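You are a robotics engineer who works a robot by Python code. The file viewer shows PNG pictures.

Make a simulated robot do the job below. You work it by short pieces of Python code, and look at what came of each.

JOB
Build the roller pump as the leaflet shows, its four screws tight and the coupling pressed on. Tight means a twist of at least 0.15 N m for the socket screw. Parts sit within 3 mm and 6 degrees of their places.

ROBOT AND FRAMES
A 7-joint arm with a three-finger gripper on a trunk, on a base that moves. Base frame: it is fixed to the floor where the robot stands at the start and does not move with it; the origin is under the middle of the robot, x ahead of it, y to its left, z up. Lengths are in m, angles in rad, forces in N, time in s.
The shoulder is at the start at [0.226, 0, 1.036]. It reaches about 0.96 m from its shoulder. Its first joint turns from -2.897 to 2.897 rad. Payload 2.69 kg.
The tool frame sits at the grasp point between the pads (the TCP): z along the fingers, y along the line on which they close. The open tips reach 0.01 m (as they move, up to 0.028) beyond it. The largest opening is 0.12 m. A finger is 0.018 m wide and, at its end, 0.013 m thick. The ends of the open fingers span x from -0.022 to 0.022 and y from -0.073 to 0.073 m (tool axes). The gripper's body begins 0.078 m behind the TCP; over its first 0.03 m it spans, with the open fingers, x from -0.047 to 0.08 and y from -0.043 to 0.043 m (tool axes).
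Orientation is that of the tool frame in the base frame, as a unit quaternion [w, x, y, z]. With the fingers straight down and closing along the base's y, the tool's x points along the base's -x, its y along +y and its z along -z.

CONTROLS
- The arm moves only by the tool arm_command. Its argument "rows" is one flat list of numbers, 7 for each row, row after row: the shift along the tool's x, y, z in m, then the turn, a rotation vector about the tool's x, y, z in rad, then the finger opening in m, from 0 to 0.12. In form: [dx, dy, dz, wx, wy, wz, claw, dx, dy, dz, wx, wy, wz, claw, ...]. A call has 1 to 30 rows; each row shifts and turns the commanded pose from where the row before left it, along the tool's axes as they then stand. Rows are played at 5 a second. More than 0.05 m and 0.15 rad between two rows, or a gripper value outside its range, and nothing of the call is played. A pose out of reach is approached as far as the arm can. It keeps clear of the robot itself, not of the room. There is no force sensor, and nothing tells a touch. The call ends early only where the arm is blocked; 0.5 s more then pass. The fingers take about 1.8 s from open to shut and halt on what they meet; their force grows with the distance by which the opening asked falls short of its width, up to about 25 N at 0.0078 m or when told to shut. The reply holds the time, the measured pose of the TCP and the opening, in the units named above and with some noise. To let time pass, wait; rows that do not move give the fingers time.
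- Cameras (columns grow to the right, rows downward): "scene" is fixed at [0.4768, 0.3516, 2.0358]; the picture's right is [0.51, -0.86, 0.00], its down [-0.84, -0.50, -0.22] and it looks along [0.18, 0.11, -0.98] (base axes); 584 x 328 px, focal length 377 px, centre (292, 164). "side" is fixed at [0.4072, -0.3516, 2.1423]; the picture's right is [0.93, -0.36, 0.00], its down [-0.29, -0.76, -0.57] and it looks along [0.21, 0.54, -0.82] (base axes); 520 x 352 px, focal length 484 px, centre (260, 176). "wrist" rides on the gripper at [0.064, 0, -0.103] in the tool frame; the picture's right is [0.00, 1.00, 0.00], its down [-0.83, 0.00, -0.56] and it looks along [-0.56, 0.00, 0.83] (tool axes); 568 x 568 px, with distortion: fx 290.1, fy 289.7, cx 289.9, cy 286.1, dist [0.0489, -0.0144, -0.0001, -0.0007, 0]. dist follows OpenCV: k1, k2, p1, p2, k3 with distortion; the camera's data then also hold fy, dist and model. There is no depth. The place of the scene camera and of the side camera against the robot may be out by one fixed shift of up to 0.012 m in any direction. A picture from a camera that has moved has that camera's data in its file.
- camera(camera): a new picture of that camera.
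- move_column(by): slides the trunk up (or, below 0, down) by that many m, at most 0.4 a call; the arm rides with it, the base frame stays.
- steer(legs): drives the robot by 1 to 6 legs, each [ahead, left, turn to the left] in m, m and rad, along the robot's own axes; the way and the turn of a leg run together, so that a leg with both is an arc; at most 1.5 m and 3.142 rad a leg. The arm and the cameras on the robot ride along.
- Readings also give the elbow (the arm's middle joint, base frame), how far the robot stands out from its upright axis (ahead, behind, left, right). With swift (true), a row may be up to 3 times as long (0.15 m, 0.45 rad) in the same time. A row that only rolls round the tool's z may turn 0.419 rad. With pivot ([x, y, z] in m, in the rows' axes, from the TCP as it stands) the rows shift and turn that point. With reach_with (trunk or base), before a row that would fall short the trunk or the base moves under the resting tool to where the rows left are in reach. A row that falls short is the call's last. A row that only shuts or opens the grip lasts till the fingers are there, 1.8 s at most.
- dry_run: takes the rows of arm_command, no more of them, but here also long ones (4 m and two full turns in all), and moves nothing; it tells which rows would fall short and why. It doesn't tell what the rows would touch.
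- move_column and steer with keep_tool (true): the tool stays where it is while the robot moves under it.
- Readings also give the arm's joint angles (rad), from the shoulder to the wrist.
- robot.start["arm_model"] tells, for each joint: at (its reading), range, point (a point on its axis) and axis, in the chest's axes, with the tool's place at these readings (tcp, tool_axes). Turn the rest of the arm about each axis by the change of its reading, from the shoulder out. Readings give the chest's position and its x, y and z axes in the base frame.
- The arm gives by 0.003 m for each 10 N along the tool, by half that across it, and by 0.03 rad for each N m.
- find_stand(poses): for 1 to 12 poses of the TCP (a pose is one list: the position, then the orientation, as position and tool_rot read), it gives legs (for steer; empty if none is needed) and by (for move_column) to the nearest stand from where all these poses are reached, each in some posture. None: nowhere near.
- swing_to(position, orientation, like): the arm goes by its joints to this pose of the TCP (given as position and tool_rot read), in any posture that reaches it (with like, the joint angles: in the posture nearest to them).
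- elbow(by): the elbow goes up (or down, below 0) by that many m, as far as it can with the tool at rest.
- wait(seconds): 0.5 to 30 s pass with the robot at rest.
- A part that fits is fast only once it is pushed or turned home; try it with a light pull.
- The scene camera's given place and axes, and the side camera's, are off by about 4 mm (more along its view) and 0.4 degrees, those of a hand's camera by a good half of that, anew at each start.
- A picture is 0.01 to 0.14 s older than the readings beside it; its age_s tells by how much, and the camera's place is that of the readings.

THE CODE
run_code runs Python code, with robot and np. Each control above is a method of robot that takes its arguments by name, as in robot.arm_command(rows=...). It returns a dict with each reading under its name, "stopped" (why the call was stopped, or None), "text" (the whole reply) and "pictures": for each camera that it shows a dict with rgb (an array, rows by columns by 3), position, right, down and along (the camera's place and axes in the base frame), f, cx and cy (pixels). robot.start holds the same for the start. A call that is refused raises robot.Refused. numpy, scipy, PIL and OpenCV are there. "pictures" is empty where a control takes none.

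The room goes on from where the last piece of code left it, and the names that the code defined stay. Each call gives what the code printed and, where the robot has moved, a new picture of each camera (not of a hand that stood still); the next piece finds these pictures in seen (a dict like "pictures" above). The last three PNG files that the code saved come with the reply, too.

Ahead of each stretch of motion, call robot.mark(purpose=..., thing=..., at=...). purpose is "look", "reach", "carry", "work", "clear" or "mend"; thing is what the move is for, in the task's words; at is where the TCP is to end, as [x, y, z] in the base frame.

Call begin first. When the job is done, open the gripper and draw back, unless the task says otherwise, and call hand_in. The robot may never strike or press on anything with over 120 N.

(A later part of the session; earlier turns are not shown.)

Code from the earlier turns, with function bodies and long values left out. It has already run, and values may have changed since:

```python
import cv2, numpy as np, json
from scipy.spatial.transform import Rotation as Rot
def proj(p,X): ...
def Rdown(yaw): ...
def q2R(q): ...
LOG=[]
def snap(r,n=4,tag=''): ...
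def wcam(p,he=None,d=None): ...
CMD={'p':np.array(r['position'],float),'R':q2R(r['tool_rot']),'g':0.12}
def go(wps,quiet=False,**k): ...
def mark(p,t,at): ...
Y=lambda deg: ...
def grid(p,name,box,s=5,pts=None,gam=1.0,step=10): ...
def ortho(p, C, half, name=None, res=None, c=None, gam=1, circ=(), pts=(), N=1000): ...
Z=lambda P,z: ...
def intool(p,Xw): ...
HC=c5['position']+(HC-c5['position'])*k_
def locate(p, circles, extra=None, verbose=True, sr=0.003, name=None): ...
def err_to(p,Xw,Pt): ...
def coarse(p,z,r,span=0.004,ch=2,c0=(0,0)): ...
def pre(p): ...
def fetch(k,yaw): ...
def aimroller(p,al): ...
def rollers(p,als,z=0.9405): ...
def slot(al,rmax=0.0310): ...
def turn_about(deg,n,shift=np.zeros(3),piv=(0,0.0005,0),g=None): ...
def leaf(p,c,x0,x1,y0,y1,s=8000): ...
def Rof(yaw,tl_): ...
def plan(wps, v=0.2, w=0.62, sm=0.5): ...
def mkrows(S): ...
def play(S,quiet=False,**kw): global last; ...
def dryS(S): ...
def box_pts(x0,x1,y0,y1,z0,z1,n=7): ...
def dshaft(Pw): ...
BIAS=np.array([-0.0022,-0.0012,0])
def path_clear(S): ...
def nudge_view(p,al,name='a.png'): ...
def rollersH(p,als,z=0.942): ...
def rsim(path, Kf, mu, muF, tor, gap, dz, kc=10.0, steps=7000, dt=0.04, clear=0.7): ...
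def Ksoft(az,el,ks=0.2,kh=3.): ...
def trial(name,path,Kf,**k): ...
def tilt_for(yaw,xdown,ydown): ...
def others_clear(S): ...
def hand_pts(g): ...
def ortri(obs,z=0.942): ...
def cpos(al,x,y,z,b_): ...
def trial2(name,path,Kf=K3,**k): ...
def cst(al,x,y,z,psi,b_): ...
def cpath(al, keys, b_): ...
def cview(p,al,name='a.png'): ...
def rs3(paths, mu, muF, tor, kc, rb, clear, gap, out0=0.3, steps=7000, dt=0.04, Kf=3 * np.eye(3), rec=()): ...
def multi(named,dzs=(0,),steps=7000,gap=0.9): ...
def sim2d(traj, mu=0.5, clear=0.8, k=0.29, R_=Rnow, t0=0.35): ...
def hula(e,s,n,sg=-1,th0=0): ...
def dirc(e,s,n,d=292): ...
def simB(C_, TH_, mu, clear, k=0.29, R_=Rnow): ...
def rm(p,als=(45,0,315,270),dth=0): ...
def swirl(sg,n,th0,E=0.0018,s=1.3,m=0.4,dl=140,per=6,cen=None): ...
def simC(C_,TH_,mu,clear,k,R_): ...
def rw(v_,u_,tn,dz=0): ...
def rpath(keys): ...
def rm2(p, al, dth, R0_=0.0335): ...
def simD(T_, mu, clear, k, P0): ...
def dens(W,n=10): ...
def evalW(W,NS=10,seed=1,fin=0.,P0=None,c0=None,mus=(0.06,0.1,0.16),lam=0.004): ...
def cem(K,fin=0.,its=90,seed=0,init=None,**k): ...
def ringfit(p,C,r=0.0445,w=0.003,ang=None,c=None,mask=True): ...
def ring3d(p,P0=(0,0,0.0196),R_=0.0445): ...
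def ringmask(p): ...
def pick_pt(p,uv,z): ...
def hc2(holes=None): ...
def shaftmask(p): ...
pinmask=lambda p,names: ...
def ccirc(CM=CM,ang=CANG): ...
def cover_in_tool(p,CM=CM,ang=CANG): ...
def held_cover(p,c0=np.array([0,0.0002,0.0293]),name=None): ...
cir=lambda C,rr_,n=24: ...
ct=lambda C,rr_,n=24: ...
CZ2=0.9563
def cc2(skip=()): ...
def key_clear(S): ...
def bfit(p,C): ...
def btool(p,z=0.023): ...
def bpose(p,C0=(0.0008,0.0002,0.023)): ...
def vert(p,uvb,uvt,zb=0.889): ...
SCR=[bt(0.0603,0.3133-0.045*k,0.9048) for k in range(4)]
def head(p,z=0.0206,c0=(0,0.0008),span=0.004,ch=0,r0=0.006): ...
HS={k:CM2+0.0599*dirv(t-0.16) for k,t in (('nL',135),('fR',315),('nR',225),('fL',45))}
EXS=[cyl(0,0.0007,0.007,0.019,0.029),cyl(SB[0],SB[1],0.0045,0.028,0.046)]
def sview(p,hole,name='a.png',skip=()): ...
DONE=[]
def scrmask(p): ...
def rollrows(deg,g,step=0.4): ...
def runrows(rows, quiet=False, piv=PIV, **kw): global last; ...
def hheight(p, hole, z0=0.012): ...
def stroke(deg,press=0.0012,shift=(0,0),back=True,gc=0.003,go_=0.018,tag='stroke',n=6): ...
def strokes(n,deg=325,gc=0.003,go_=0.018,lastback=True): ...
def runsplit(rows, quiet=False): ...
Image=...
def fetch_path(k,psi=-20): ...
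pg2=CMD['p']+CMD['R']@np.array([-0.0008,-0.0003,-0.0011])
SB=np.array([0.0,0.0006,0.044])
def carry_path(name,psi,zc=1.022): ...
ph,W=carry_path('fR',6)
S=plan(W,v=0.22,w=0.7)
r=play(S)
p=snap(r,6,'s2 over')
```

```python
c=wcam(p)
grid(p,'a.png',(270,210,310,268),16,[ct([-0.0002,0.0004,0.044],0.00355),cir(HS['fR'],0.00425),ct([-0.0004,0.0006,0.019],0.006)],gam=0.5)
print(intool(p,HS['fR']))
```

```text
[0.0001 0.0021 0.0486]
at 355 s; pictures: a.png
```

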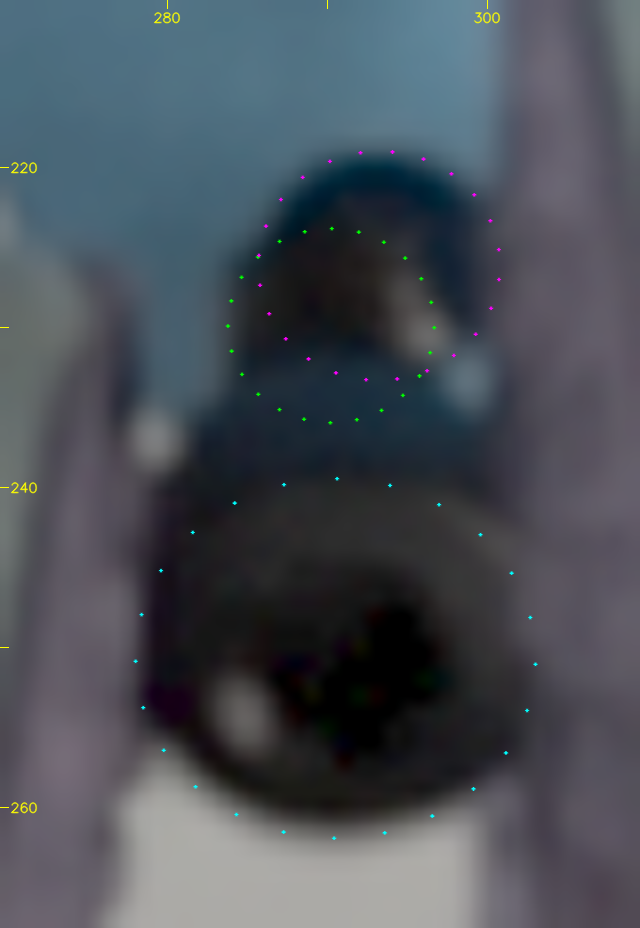

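```python
SB=np.array([0.0005,0.0005,0.044]);e=err_to(p,HS['fR'],SB);print(np.round(e*1e3,2))
p0=CMD['p']+Z(e,0)
r=go([(p0-[0,0,0.001],None,None,0.02),(Z(p0,0.9858),None,None,0.025)],sm=0.3);p=snap(r,6,'s2 in');it_=sview(p,HS['fR'],'a.png',skip=(315,));head(p,z=0.019)
```

```text
[-0.11  1.61 -4.59]
t 356.1 stop None tb [0.4465 0.3116 0.9883] err mm [ 0.  -3.1  2.5] rot [-0.0036 -0.0026 -0.0081] yaw 6.0 grip 0.0116 q [0.96, 1.862, -1.464, 1.197, -1.335, 1.77, -2.958] trunk 0.0
bias [-2.39 -2.62  2.33] hole in tool [-0.17  0.4  31.83] rot err mrad [ -1.9  -2.4 -11.7]
head in tool [-0.52  0.66 19.  ] 25
at 356 s; pictures: scene, wrist, side, a.png
```

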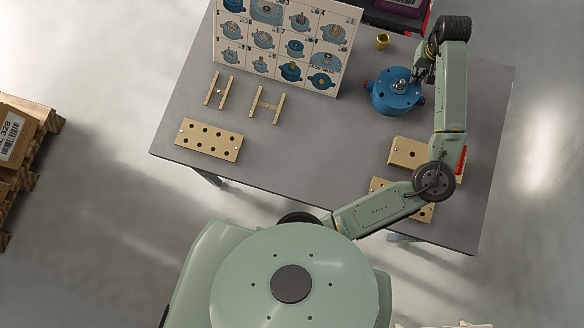

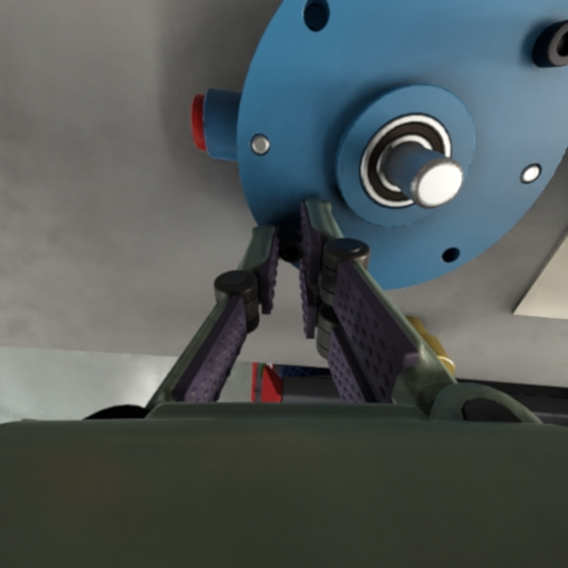

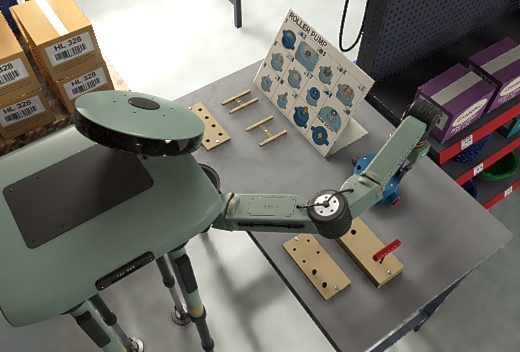

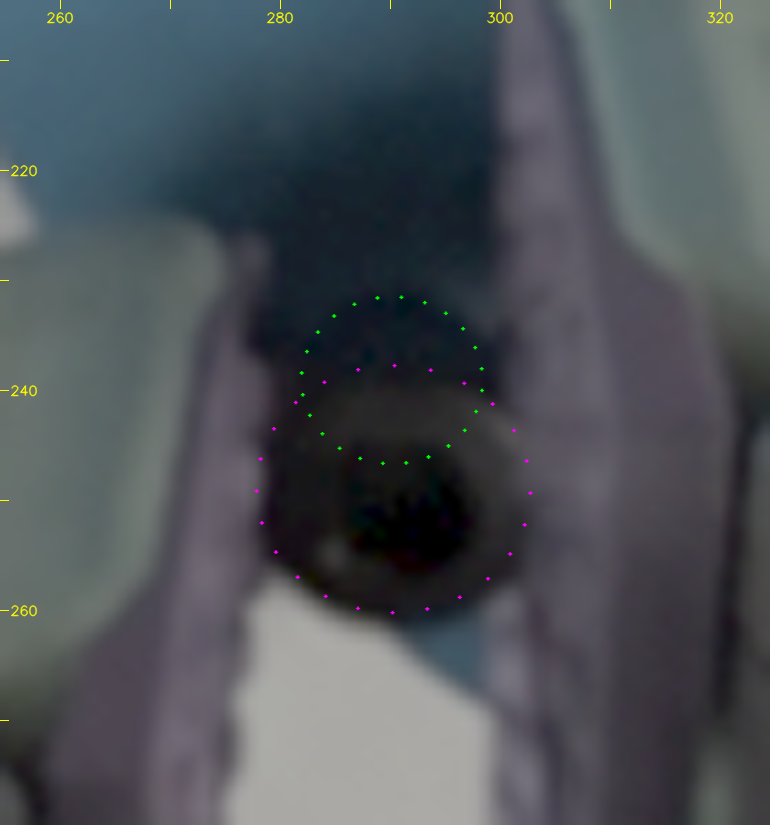

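```python
q=LOG[-2];c=wcam(q);H1=HS['nL']
grid(q,'a.png',(500,15,566,80),14,[cir(H1+[0,0,0.008],0.0062,36),cir(H1,0.0062,36)],gam=0.5)
ortho(q,H1+[0,0,0.008],0.012,'b.png',gam=0.5,N=700)
```

```text
at 356 s; pictures: a.png, b.png
```

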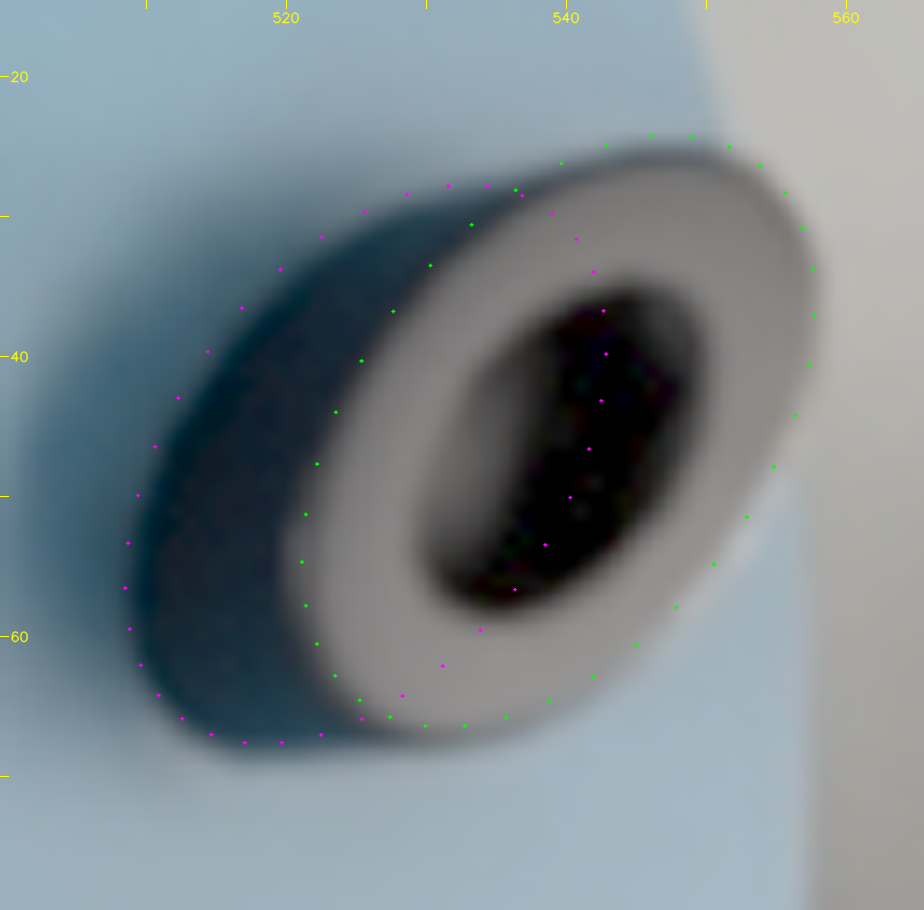

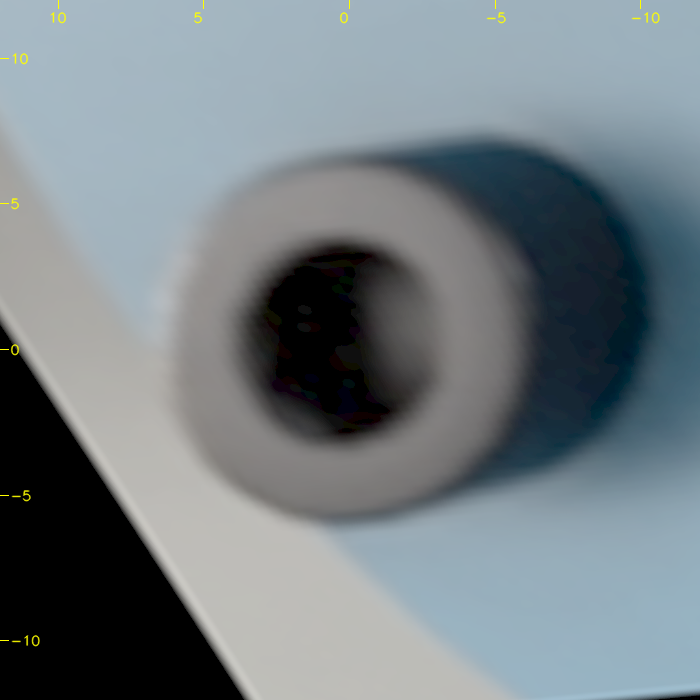

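```python
def yerr(r): return Rot.from_matrix(q2R(r['tool_rot'])@CMD['R'].T).as_rotvec()[2]
def one_stroke(name,deg,back,closed=False,gc=0.003,go_=0.018,tag='s'):
    ang={'nL':135,'fR':315,'nR':225,'fL':45}[name]
    rows=([] if closed else [[0,0,0,0,0,0,gc]])+rollrows(-deg,gc,0.415)
    r=runrows(rows,True);print('end yaw err',round(yerr(r),4),'grip',r['grip_width'],'q7',r['joint angles'][6],'z',r['position'][2]);pe=snap(r,3,tag+' end')
    if back:
        r=runrows([[0,0,0,0,0,0,go_]]+rollrows(back,go_,0.415),True);pb=snap(r,8,tag+' back');print('back yaw err',round(yerr(r),4),'q7',r['joint angles'][6])
        return pe,pb
    return pe,None
mark('work','screw 2',CMD['p'])
pe,p=one_stroke('fR',335,330,closed=True,gc=0.002,tag='s2 a');sview(p,HS['fR'],'a.png',skip=(315,));hheight(p,HS['fR'],0.012)
```

```text
end yaw err -0.0036 grip 0.0115 q7 2.836 z 0.9864
back yaw err 0.0006 q7 -2.862
bias [-2.67 -1.22  0.48] hole in tool [-0.16 -1.1  29.98] rot err mrad [ 0.6  0.  -5.2]
head top over cover 12.12 dy 0.4 29
at 363 s; pictures: scene, wrist, side, a.png
```

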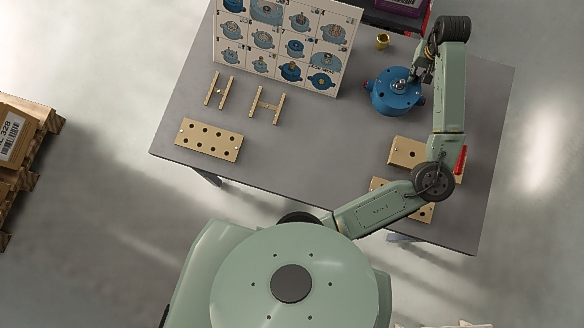

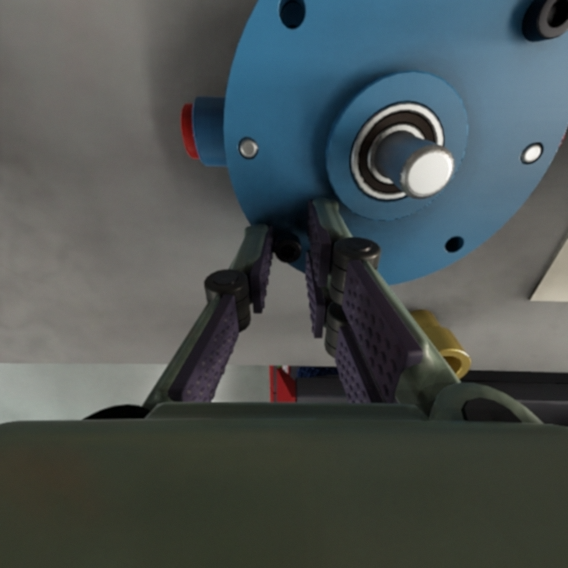

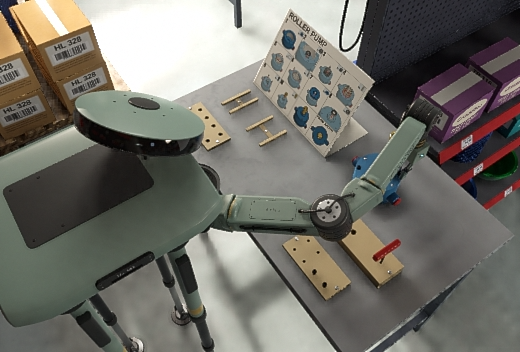

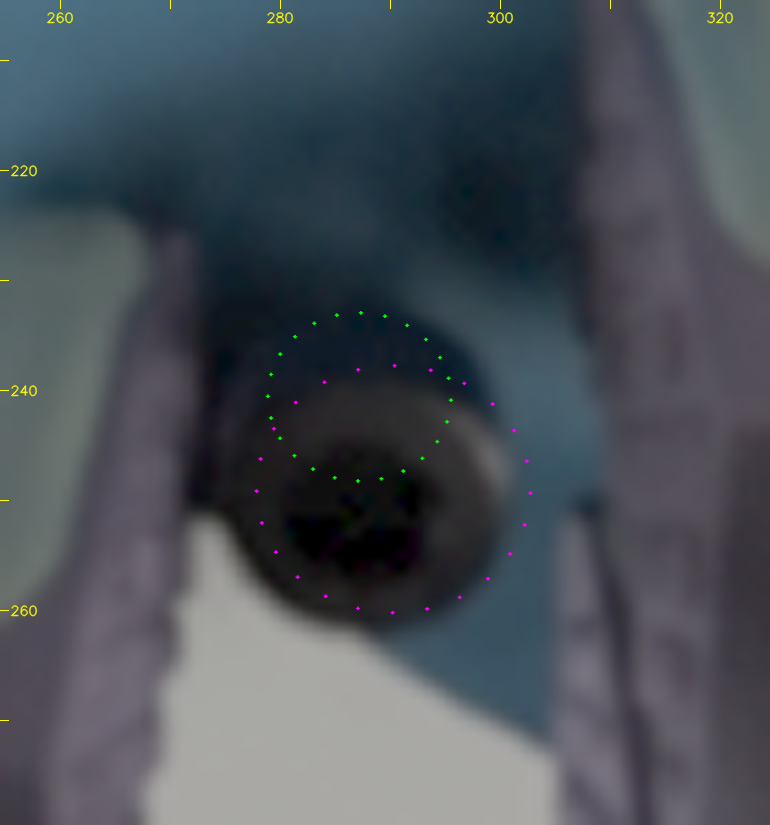

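```python
def one_stroke(name,deg,back,closed=False,gc=0.003,go_=0.018,tag='s',shift=(0,0,0)):
    rows=([[*shift,0,0,0,CMD['g']-0.004]] if any(shift) else [])+([] if closed else [[0,0,0,0,0,0,gc]])+rollrows(-deg,gc,0.415)
    r=runrows(rows,True);print('end yaw err',round(yerr(r),4),'grip',r['grip_width'],'q7',r['joint angles'][6],'z',r['position'][2]);pe=snap(r,3,tag+' end')
    if back:
        r=runrows([[0,0,0,0,0,0,go_]]+rollrows(back,go_,0.415),True);pb=snap(r,8,tag+' back');print('back yaw err',round(yerr(r),4),'q7',r['joint angles'][6])
        return pe,pb
    return pe,None
h=12.1
for k in range(3):
    pe,p=one_stroke('fR',330,330,tag=f's2 {k}',shift=(0,-0.0011,0) if k==0 else (0,0,0));sview(p,HS['fR'],'a.png',skip=(315,));h=hheight(p,HS['fR'],(h-1.1)/1e3)*1e3
```

```text
end yaw err -0.0028 grip 0.0117 q7 2.831 z 0.9847
back yaw err -0.0037 q7 -2.861
bias [-2.29 -1.42  0.46] hole in tool [ 0.23  0.3  29.96] rot err mrad [ 0.5 -2.  -8.5]
head top over cover 10.93 dy 0.37 28
end yaw err -0.0073 grip 0.0115 q7 2.836 z 0.9853
back yaw err -0.0056 q7 -2.862
bias [-2.18 -2.53  0.49] hole in tool [ 0.05  1.38 29.99] rot err mrad [  0.8  -1.1 -13.5]
head top over cover 9.82 dy 0.32 23
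end yaw err -0.0073 grip 0.0118 q7 2.841 z 0.9855
back yaw err -0.0017 q7 -2.866
bias [-1.75 -1.99  0.53] hole in tool [ 0.55  0.97 30.03] rot err mrad [ 0.2  0.  -7.6]
head top over cover 9.05 dy 0.1 23
at 387 s; pictures: scene, wrist, side, a.png
```

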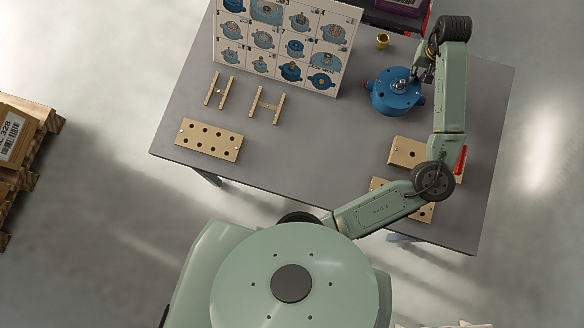

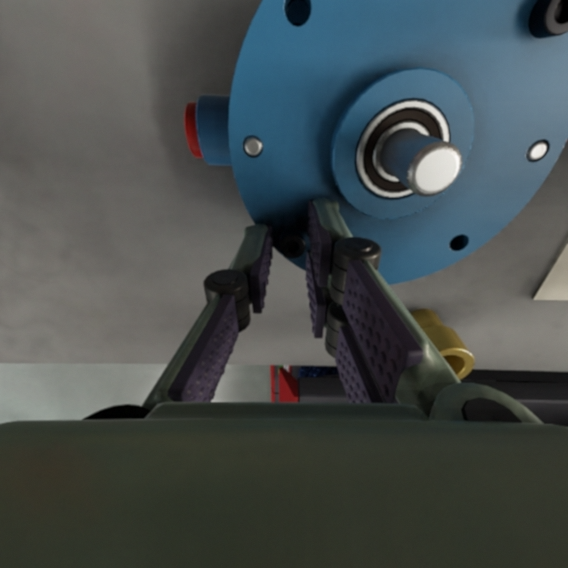

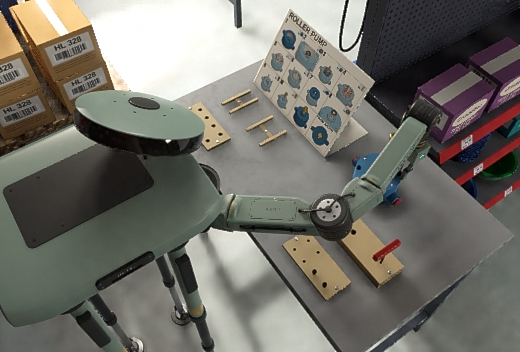

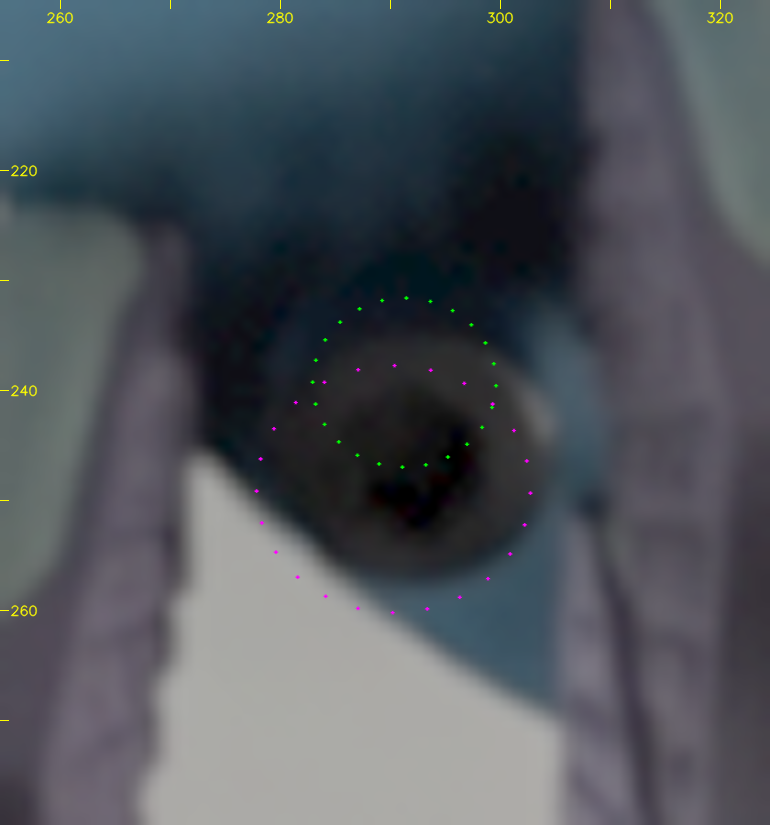

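```python
pe,_=one_stroke('fR',330,0,tag='s2 last')
r=runrows([[0,0,0,0,0,0,0.018]]);p=snap(r,8,'s2 free');print(yerr(r))
for q in (pe,p): sview(q,HS['fR'],'a.png',skip=(315,))
h=hheight(p,HS['fR'],0.008)
```

```text
end yaw err -0.0073 grip 0.0112 q7 2.836 z 0.9848
t 391.7 stop None tb [0.4462 0.3127 0.9861] err mm [-1.  -1.1  0.3] rot [ 0.0019  0.0008 -0.0099] yaw -329.0 grip 0.0171 q [0.958, 2.012, -1.695, 1.196, -1.115, 1.623, 2.836] trunk 0.0
-0.009874440044663058
bias [-2.23 -1.17  0.71] hole in tool [ 0.31  0.34 30.21] rot err mrad [-4.5  0.4 -6.2]
bias [-1.74 -1.97  1.09] hole in tool [ 0.1   1.27 30.58] rot err mrad [-5.1  0.2 -8.9]
head top over cover 9.68 dy 0.25 30
at 392 s; pictures: scene, wrist, side, a.png
```

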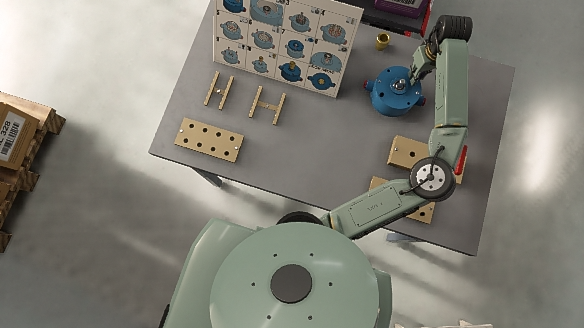

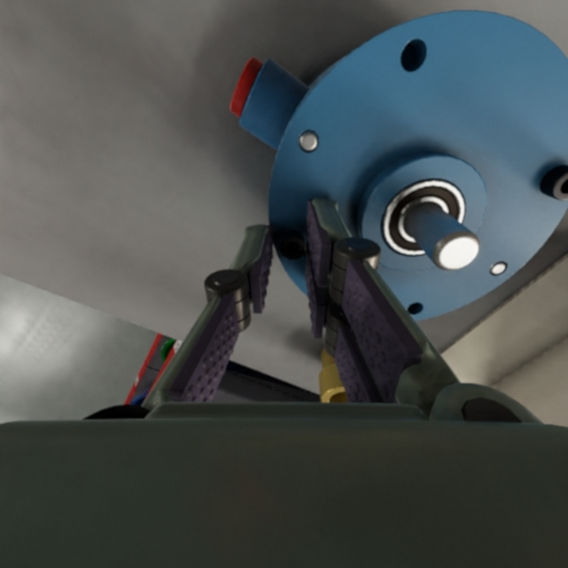

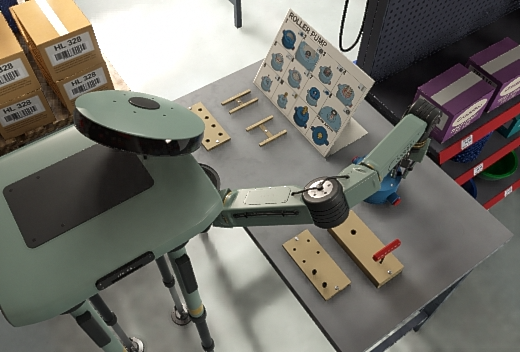

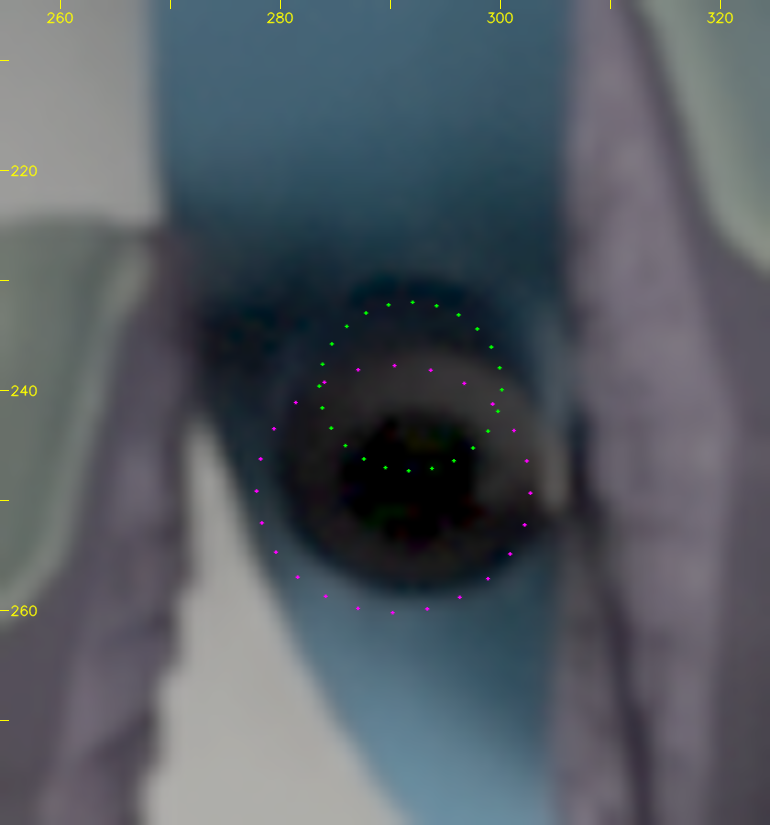

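```python
ims=[]
idx=[i for i,l in enumerate(LOG) if l['tag'].startswith('s2') and ('back' in l['tag'] or 'free' in l['tag'])]+[131,133,134,136]
for i in idx:
    q=LOG[i];H_=HS['fR'] if q['tag'].startswith('s2') else HS['nL']
    if 'd' not in q: locate(q,cc2((135,)),shaftmask(q)+EXS,verbose=False)
    c=wcam(q);uv=proj(c,H_);x0,y0=int(uv[0])-20,int(uv[1])-16
    im=cv2.resize((255*(q['rgb'][y0:y0+44,x0:x0+40]/255.)**0.45).astype(np.uint8),None,fx=7,fy=7,interpolation=cv2.INTER_CUBIC)
    for z_,col in ((0,(255,0,255)),(0.0078,(0,255,0))):
        for u in cir(H_+[0,0,z_],0.0062,24): cv2.circle(im,(int((u[0]-x0+.5)*7),int((u[1]-y0+.5)*7)),1,col,-1)
    cv2.putText(im,q['tag'],(5,15),0,0.5,(255,255,0),1);ims.append(im)
while len(ims)%5: ims.append(np.zeros_like(ims[0]))
Image.fromarray(np.vstack([np.hstack(ims[i:i+5]) for i in range(0,len(ims),5)])).save('a.png')
```

```text
at 392 s; pictures: a.png
```

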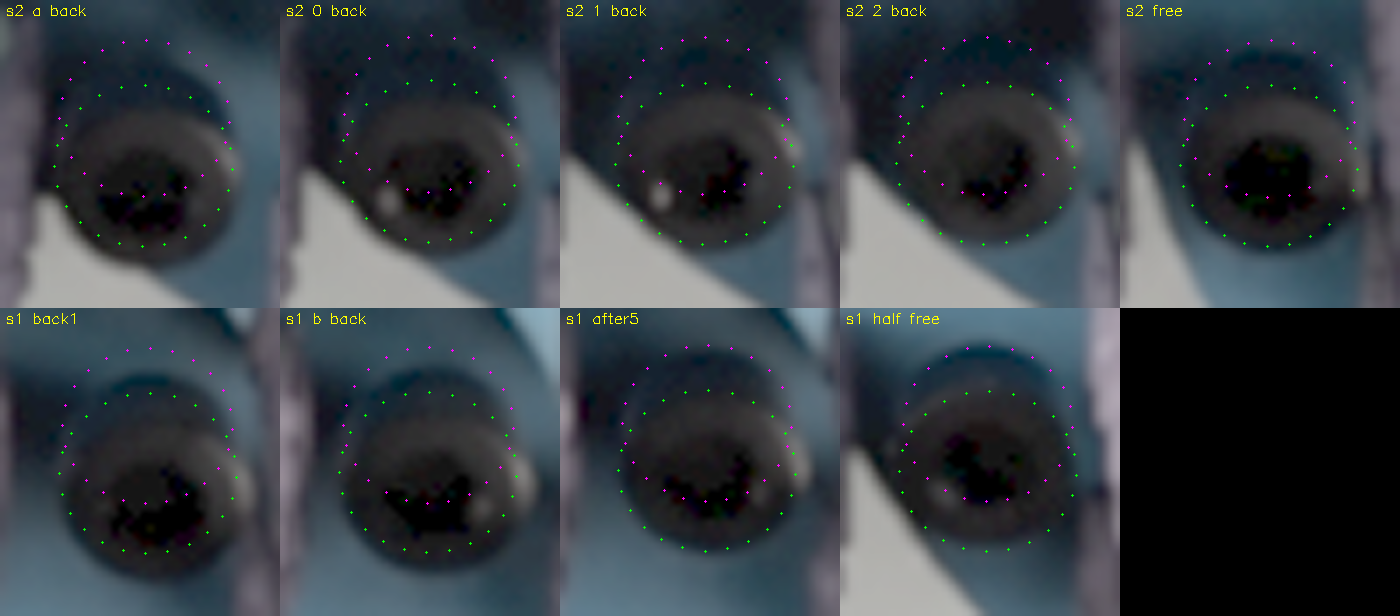

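```python
DONE.append('fR')
def fetch_path(k,psi,b_):
    pg=Z(SCR[k],0.9252)+b_;p0=CMD['p'].copy();y0=CMD['yaw'];dy=Y(psi)-y0
    return pg,[(p0+[0,0,0.022],y0+0.08*dy,0.021,0.1),(Z(p0+0.15*(pg-p0),1.035),y0+0.24*dy,None),(Z(p0+0.8*(pg-p0),1.01),y0+0.8*dy,None),(Z(pg,0.962),Y(psi),None),(pg,None,None,0.07)]
pg,W=fetch_path(2,-170,np.array([0.0020,-0.0018,0.0007]));S=plan(W,v=0.22,w=0.7);print(len(S),path_clear(S),key_clear(S));dryS(S)
```

```text
25 0.013086637978983545 0.06425746885321872
25 every row is in reach
at 392 s; pictures: scene, wrist, side
```

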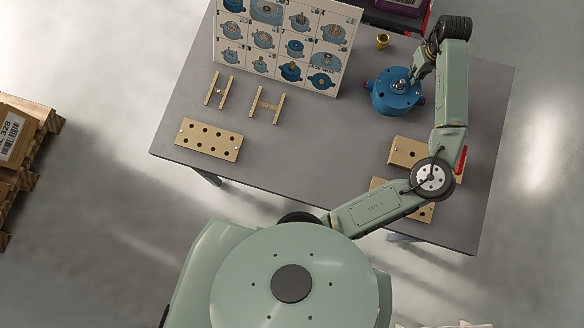

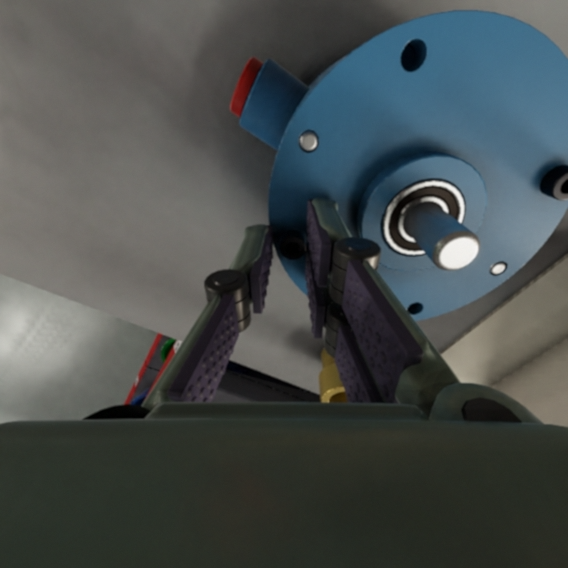

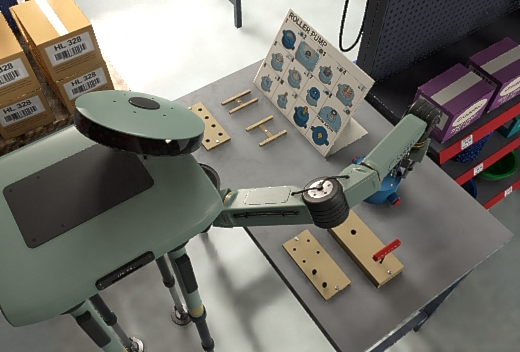

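```python
W[1]=(Z(CMD['p']+0.09*(pg-CMD['p']),1.04),W[1][1],None);S=plan(W,v=0.22,w=0.7);print(len(S),path_clear(S),key_clear(S))
mark('reach','screw 3',pg);r=play(S);p=snap(r,6,'s3 pre');zt=p['tcp'][2]-0.9056;hd_=head(p,z=zt)
grid(p,'a.png',(245,195,335,290),10,[ct([hd_[0],hd_[1],zt],0.006)],gam=0.5)
```

```text
25 0.012643778218157285 0.06425746885321872
t 397.2 stop None tb [0.0621 0.2207 0.9245] err mm [ 0.4 -0.3 -1.4] rot [ 0.0004 -0.002  -0.0065] yaw -170.0 grip 0.021 q [2.077, 1.531, -1.138, 2.271, -1.312, 1.922, 0.07] trunk 0.0
head in tool [-0.6  -0.36 18.9 ] 29
at 397 s; pictures: scene, wrist, side, a.png
```

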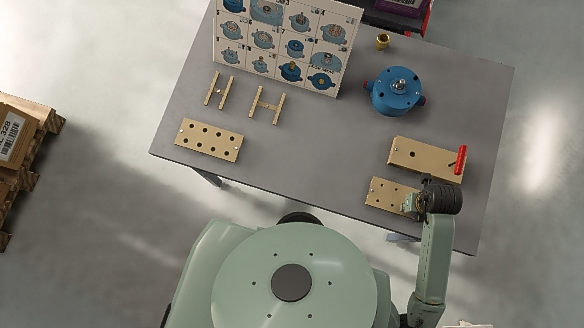

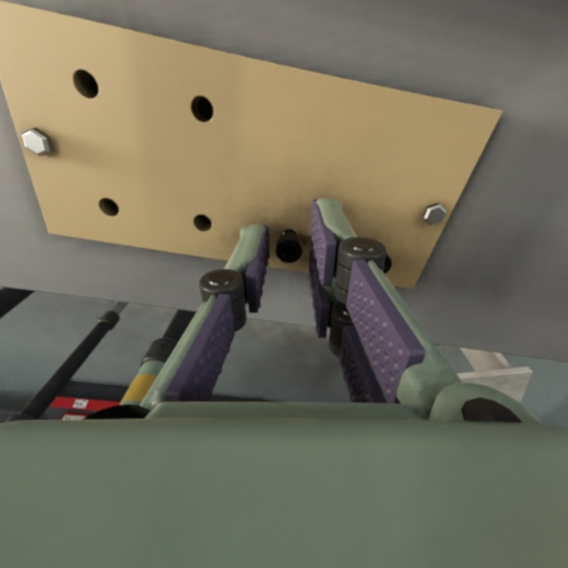

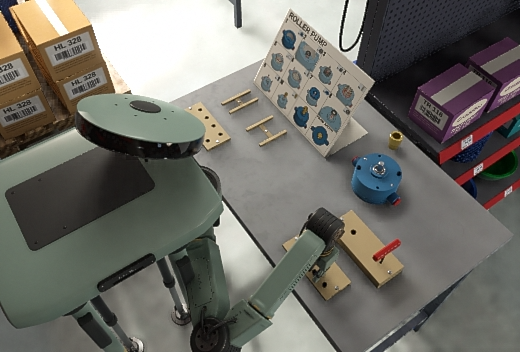

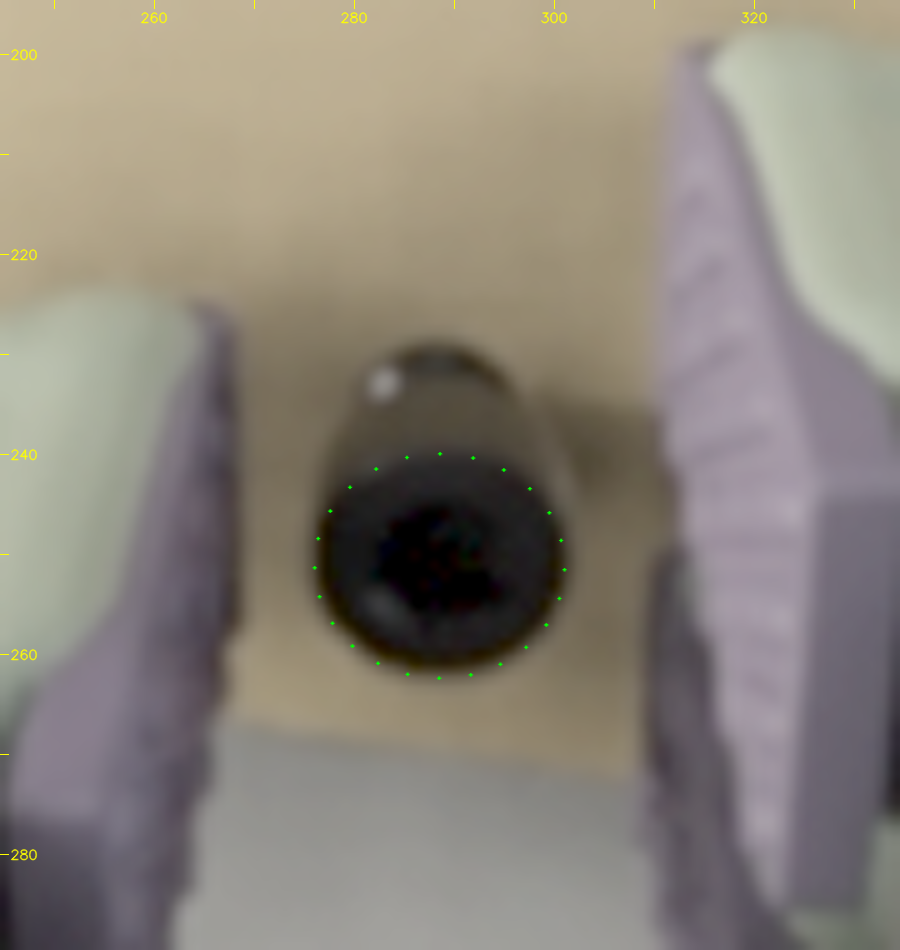

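```python
pg2=CMD['p']+CMD['R']@np.array([-0.0003,-0.0008,-0.0005])
r=play(np.array([np.r_[pg2,CMD['yaw'],0.017],np.r_[pg2,CMD['yaw'],0.002]]));p=snap(r,6,'s3 held');hd_=head(p,z=0.0195)
def carry_path(name,psi,zc=1.022):
    ph=Z(HS[name]-Rdown(Y(psi))@SB-BIAS,CZ2+SB[2]+0.0055);p0=CMD['p'].copy();d=Z(ph-p0,0);y0=CMD['yaw'];dy=Y(psi)-y0
    return ph,[(p0+[0,0,0.016],None,None,0.06),(p0+[0,0,0.045]+0.02*d,y0+0.07*dy,None,0.15),(Z(p0+0.25*d,zc),y0+0.32*dy,None),(Z(p0+0.95*d,zc),y0+0.94*dy,None),(ph,Y(psi),None,0.08)]
SB=np.array([0.0005,0.0006,0.0445])
ph,W=carry_path('nR',8);S=plan(W,v=0.22,w=0.7);print(len(S),path_clear(S),key_clear(S));dryS(S[:30])
grid(p,'a.png',(245,195,335,290),10,[ct([0,0.0005,0.02],0.006)],gam=0.5)
```

```text
t 398.1 stop None tb [0.0623 0.2207 0.9242] err mm [ 1.2 -0.9 -2.2] rot [ 0.0004 -0.002  -0.0065] yaw -170.0 grip 0.0114 q [2.077, 1.531, -1.14, 2.271, -1.312, 1.92, 0.07] trunk 0.009
head in tool [-1.14  0.43 19.5 ] 23
27 0.023904202400859255 0.06534977506433785
27 every row is in reach
at 398 s; pictures: scene, wrist, side, a.png
```

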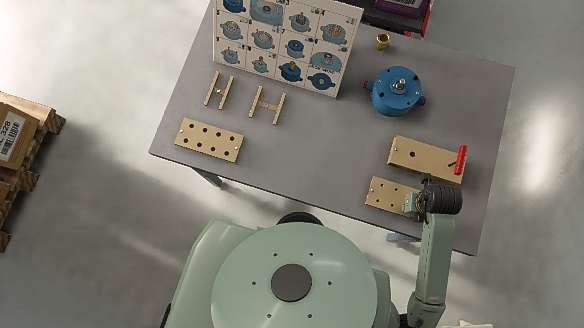

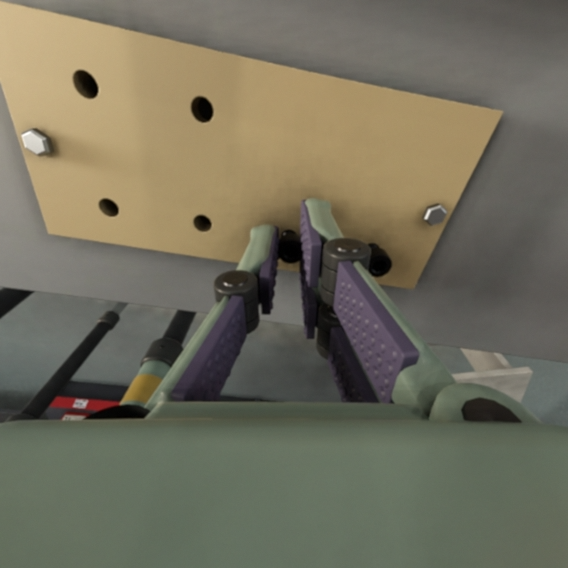

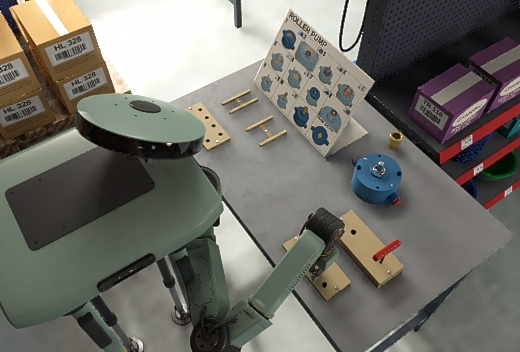

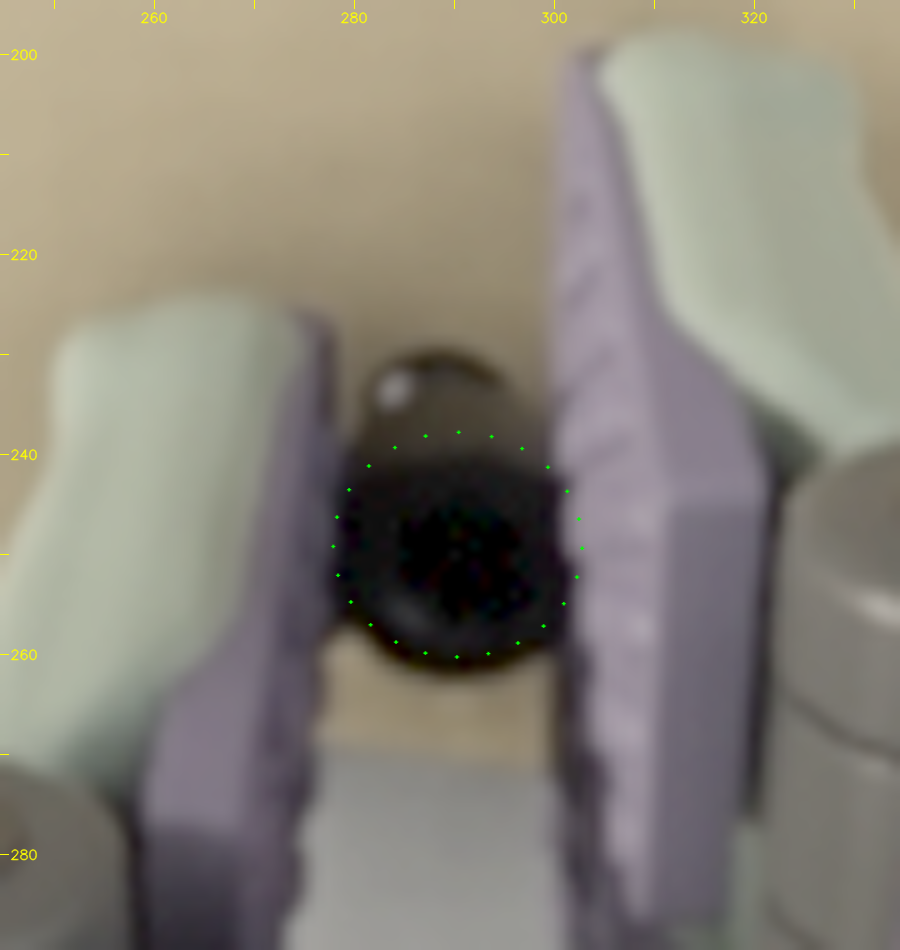

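```python
SB=np.array([0.0003,0.0004,0.0435]);ph,W=carry_path('nR',8);S=plan(W,v=0.22,w=0.7)
mark('carry','screw 3',Z(ph,0.9858));r=play(S);p=snap(r,8,'s3 over');print(r["joints allow a turn about the tool's z of"])
it_=sview(p,HS['nR'],'a.png',skip=(135,315));locate(p,cc2((135,315)),shaftmask(p)+EXS+scrmask(p),name='b.png');head(p,z=0.018);c=wcam(p)
grid(p,'a.png',(270,210,310,268),16,[ct(SB,0.00355),cir(HS['nR'],0.00425)],gam=0.5)
```

```text
t 404.0 stop None tb [0.3634 0.3137 1.0038] err mm [ 0.9  0.2 -1.5] rot [ 0.002   0.0004 -0.0065] yaw 8.0 grip 0.0114 q [1.183, 1.84, -1.293, 1.525, -1.304, 1.85, -2.85] trunk 0.009
[2.793, -0.175]
bias [-0.77 -0.96 -1.25] hole in tool [ 1.74  0.61 47.75] rot err mrad [ 1.5  0.1 -6.5]
locate d mm/mrad [-1.72 -1.07  0.29 -0.93 -0.33  0.02] n 56 in 38 mad 0.167 dr [ 0.  0. -0.]
head in tool [-0.26  0.59 18.  ] 28
at 404 s; pictures: scene, wrist, side, b.png, a.png
```

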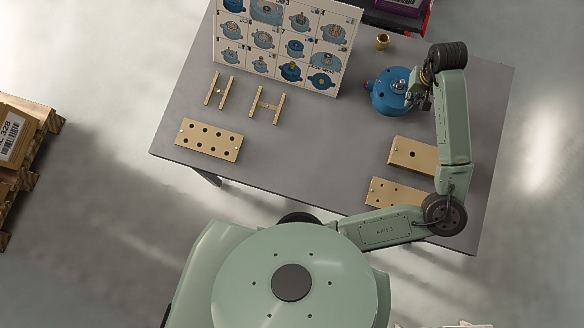

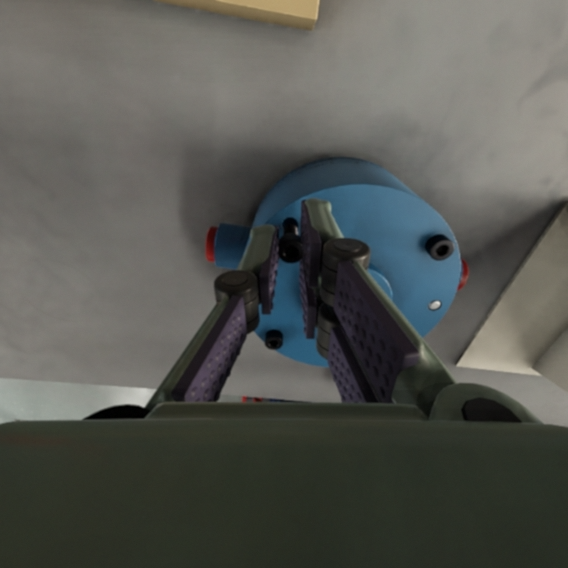

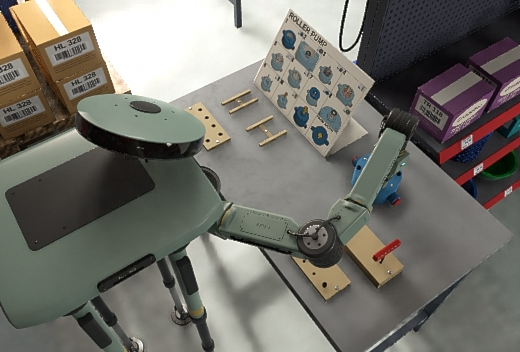

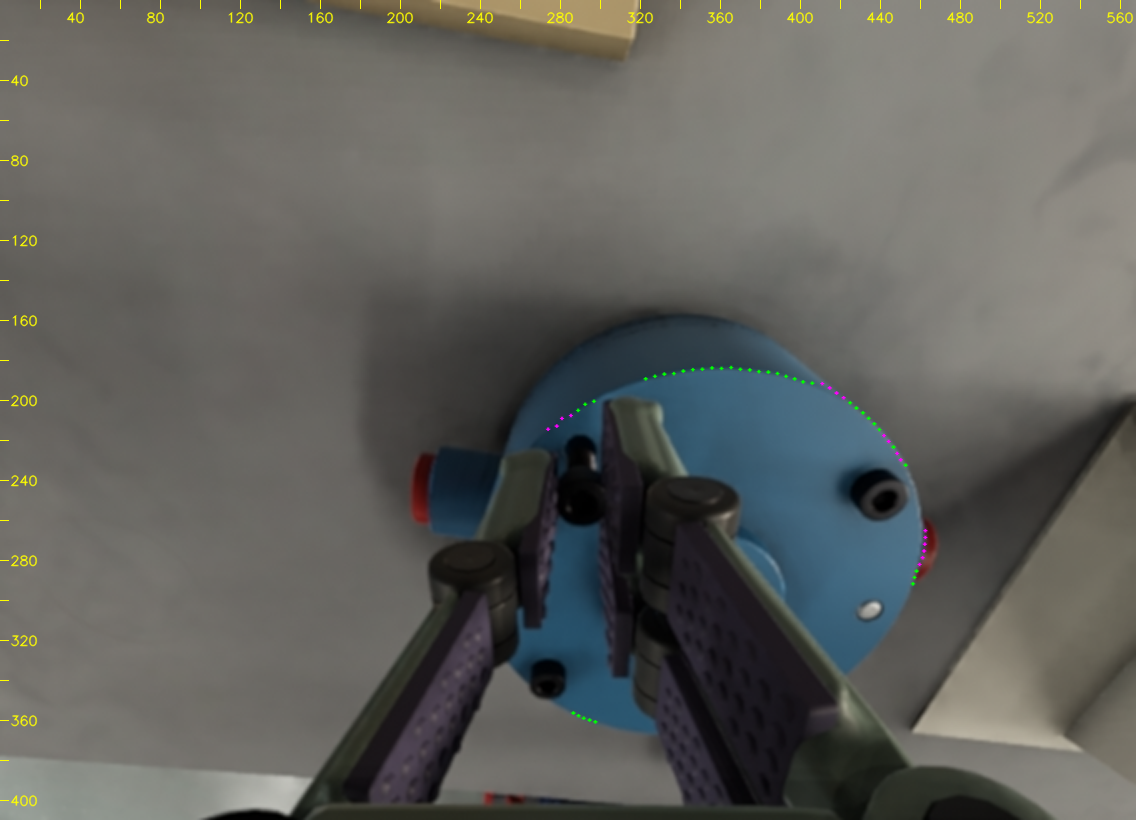

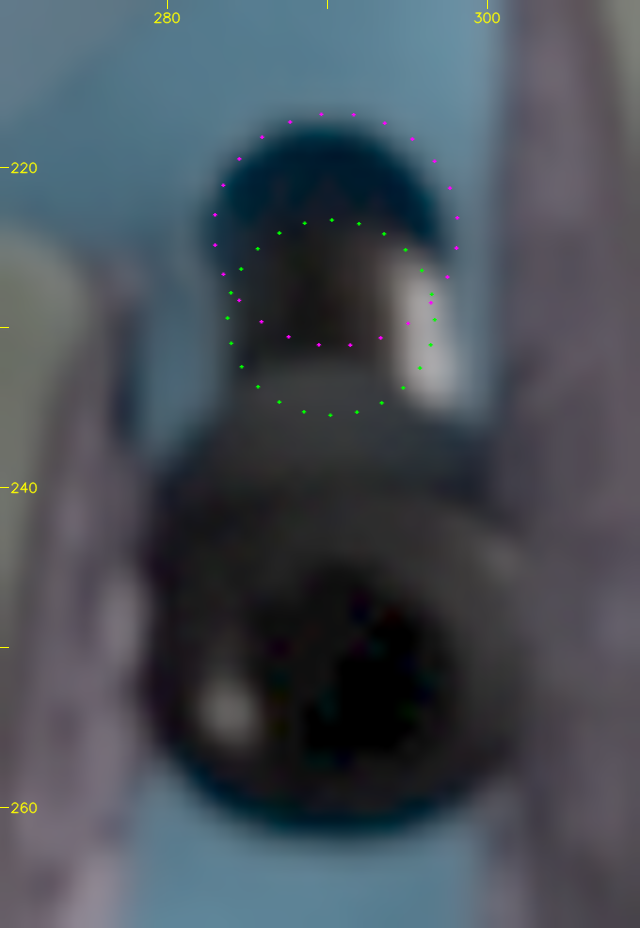

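```python
e=CMD['R']@np.array([0.0011,-0.0002,0]);p0=CMD['p']+Z(e,0)
r=go([(p0-[0,0,0.001],None,None,0.02),(Z(p0,0.9858),None,None,0.025)],sm=0.3);p=snap(r,6,'s3 in');it_=sview(p,HS['nR'],'a.png',skip=(135,225,315));head(p,z=0.018)
print(r["joints allow a turn about the tool's z of"])
rows=rollrows(-330,0.002,0.415);print(robot.dry_run(rows=[x for row in rows for x in row])['text'])
```

```text
t 405.4 stop None tb [0.3615 0.3131 0.9892] err mm [ 0.1 -0.2  3.4] rot [ 0.0007 -0.0039 -0.0085] yaw 8.0 grip 0.0114 q [1.197, 1.815, -1.309, 1.56, -1.323, 1.826, -2.84] trunk 0.009
bias [-1.56 -0.64  1.5 ] hole in tool [ 0.12  0.37 31.  ] rot err mrad [-0.5 -4.4 -8.4]
head in tool [-0.35  0.46 18.  ] 29
[3.142, -0.175]
every row is in reach
at 405 s; pictures: scene, wrist, side, a.png
```

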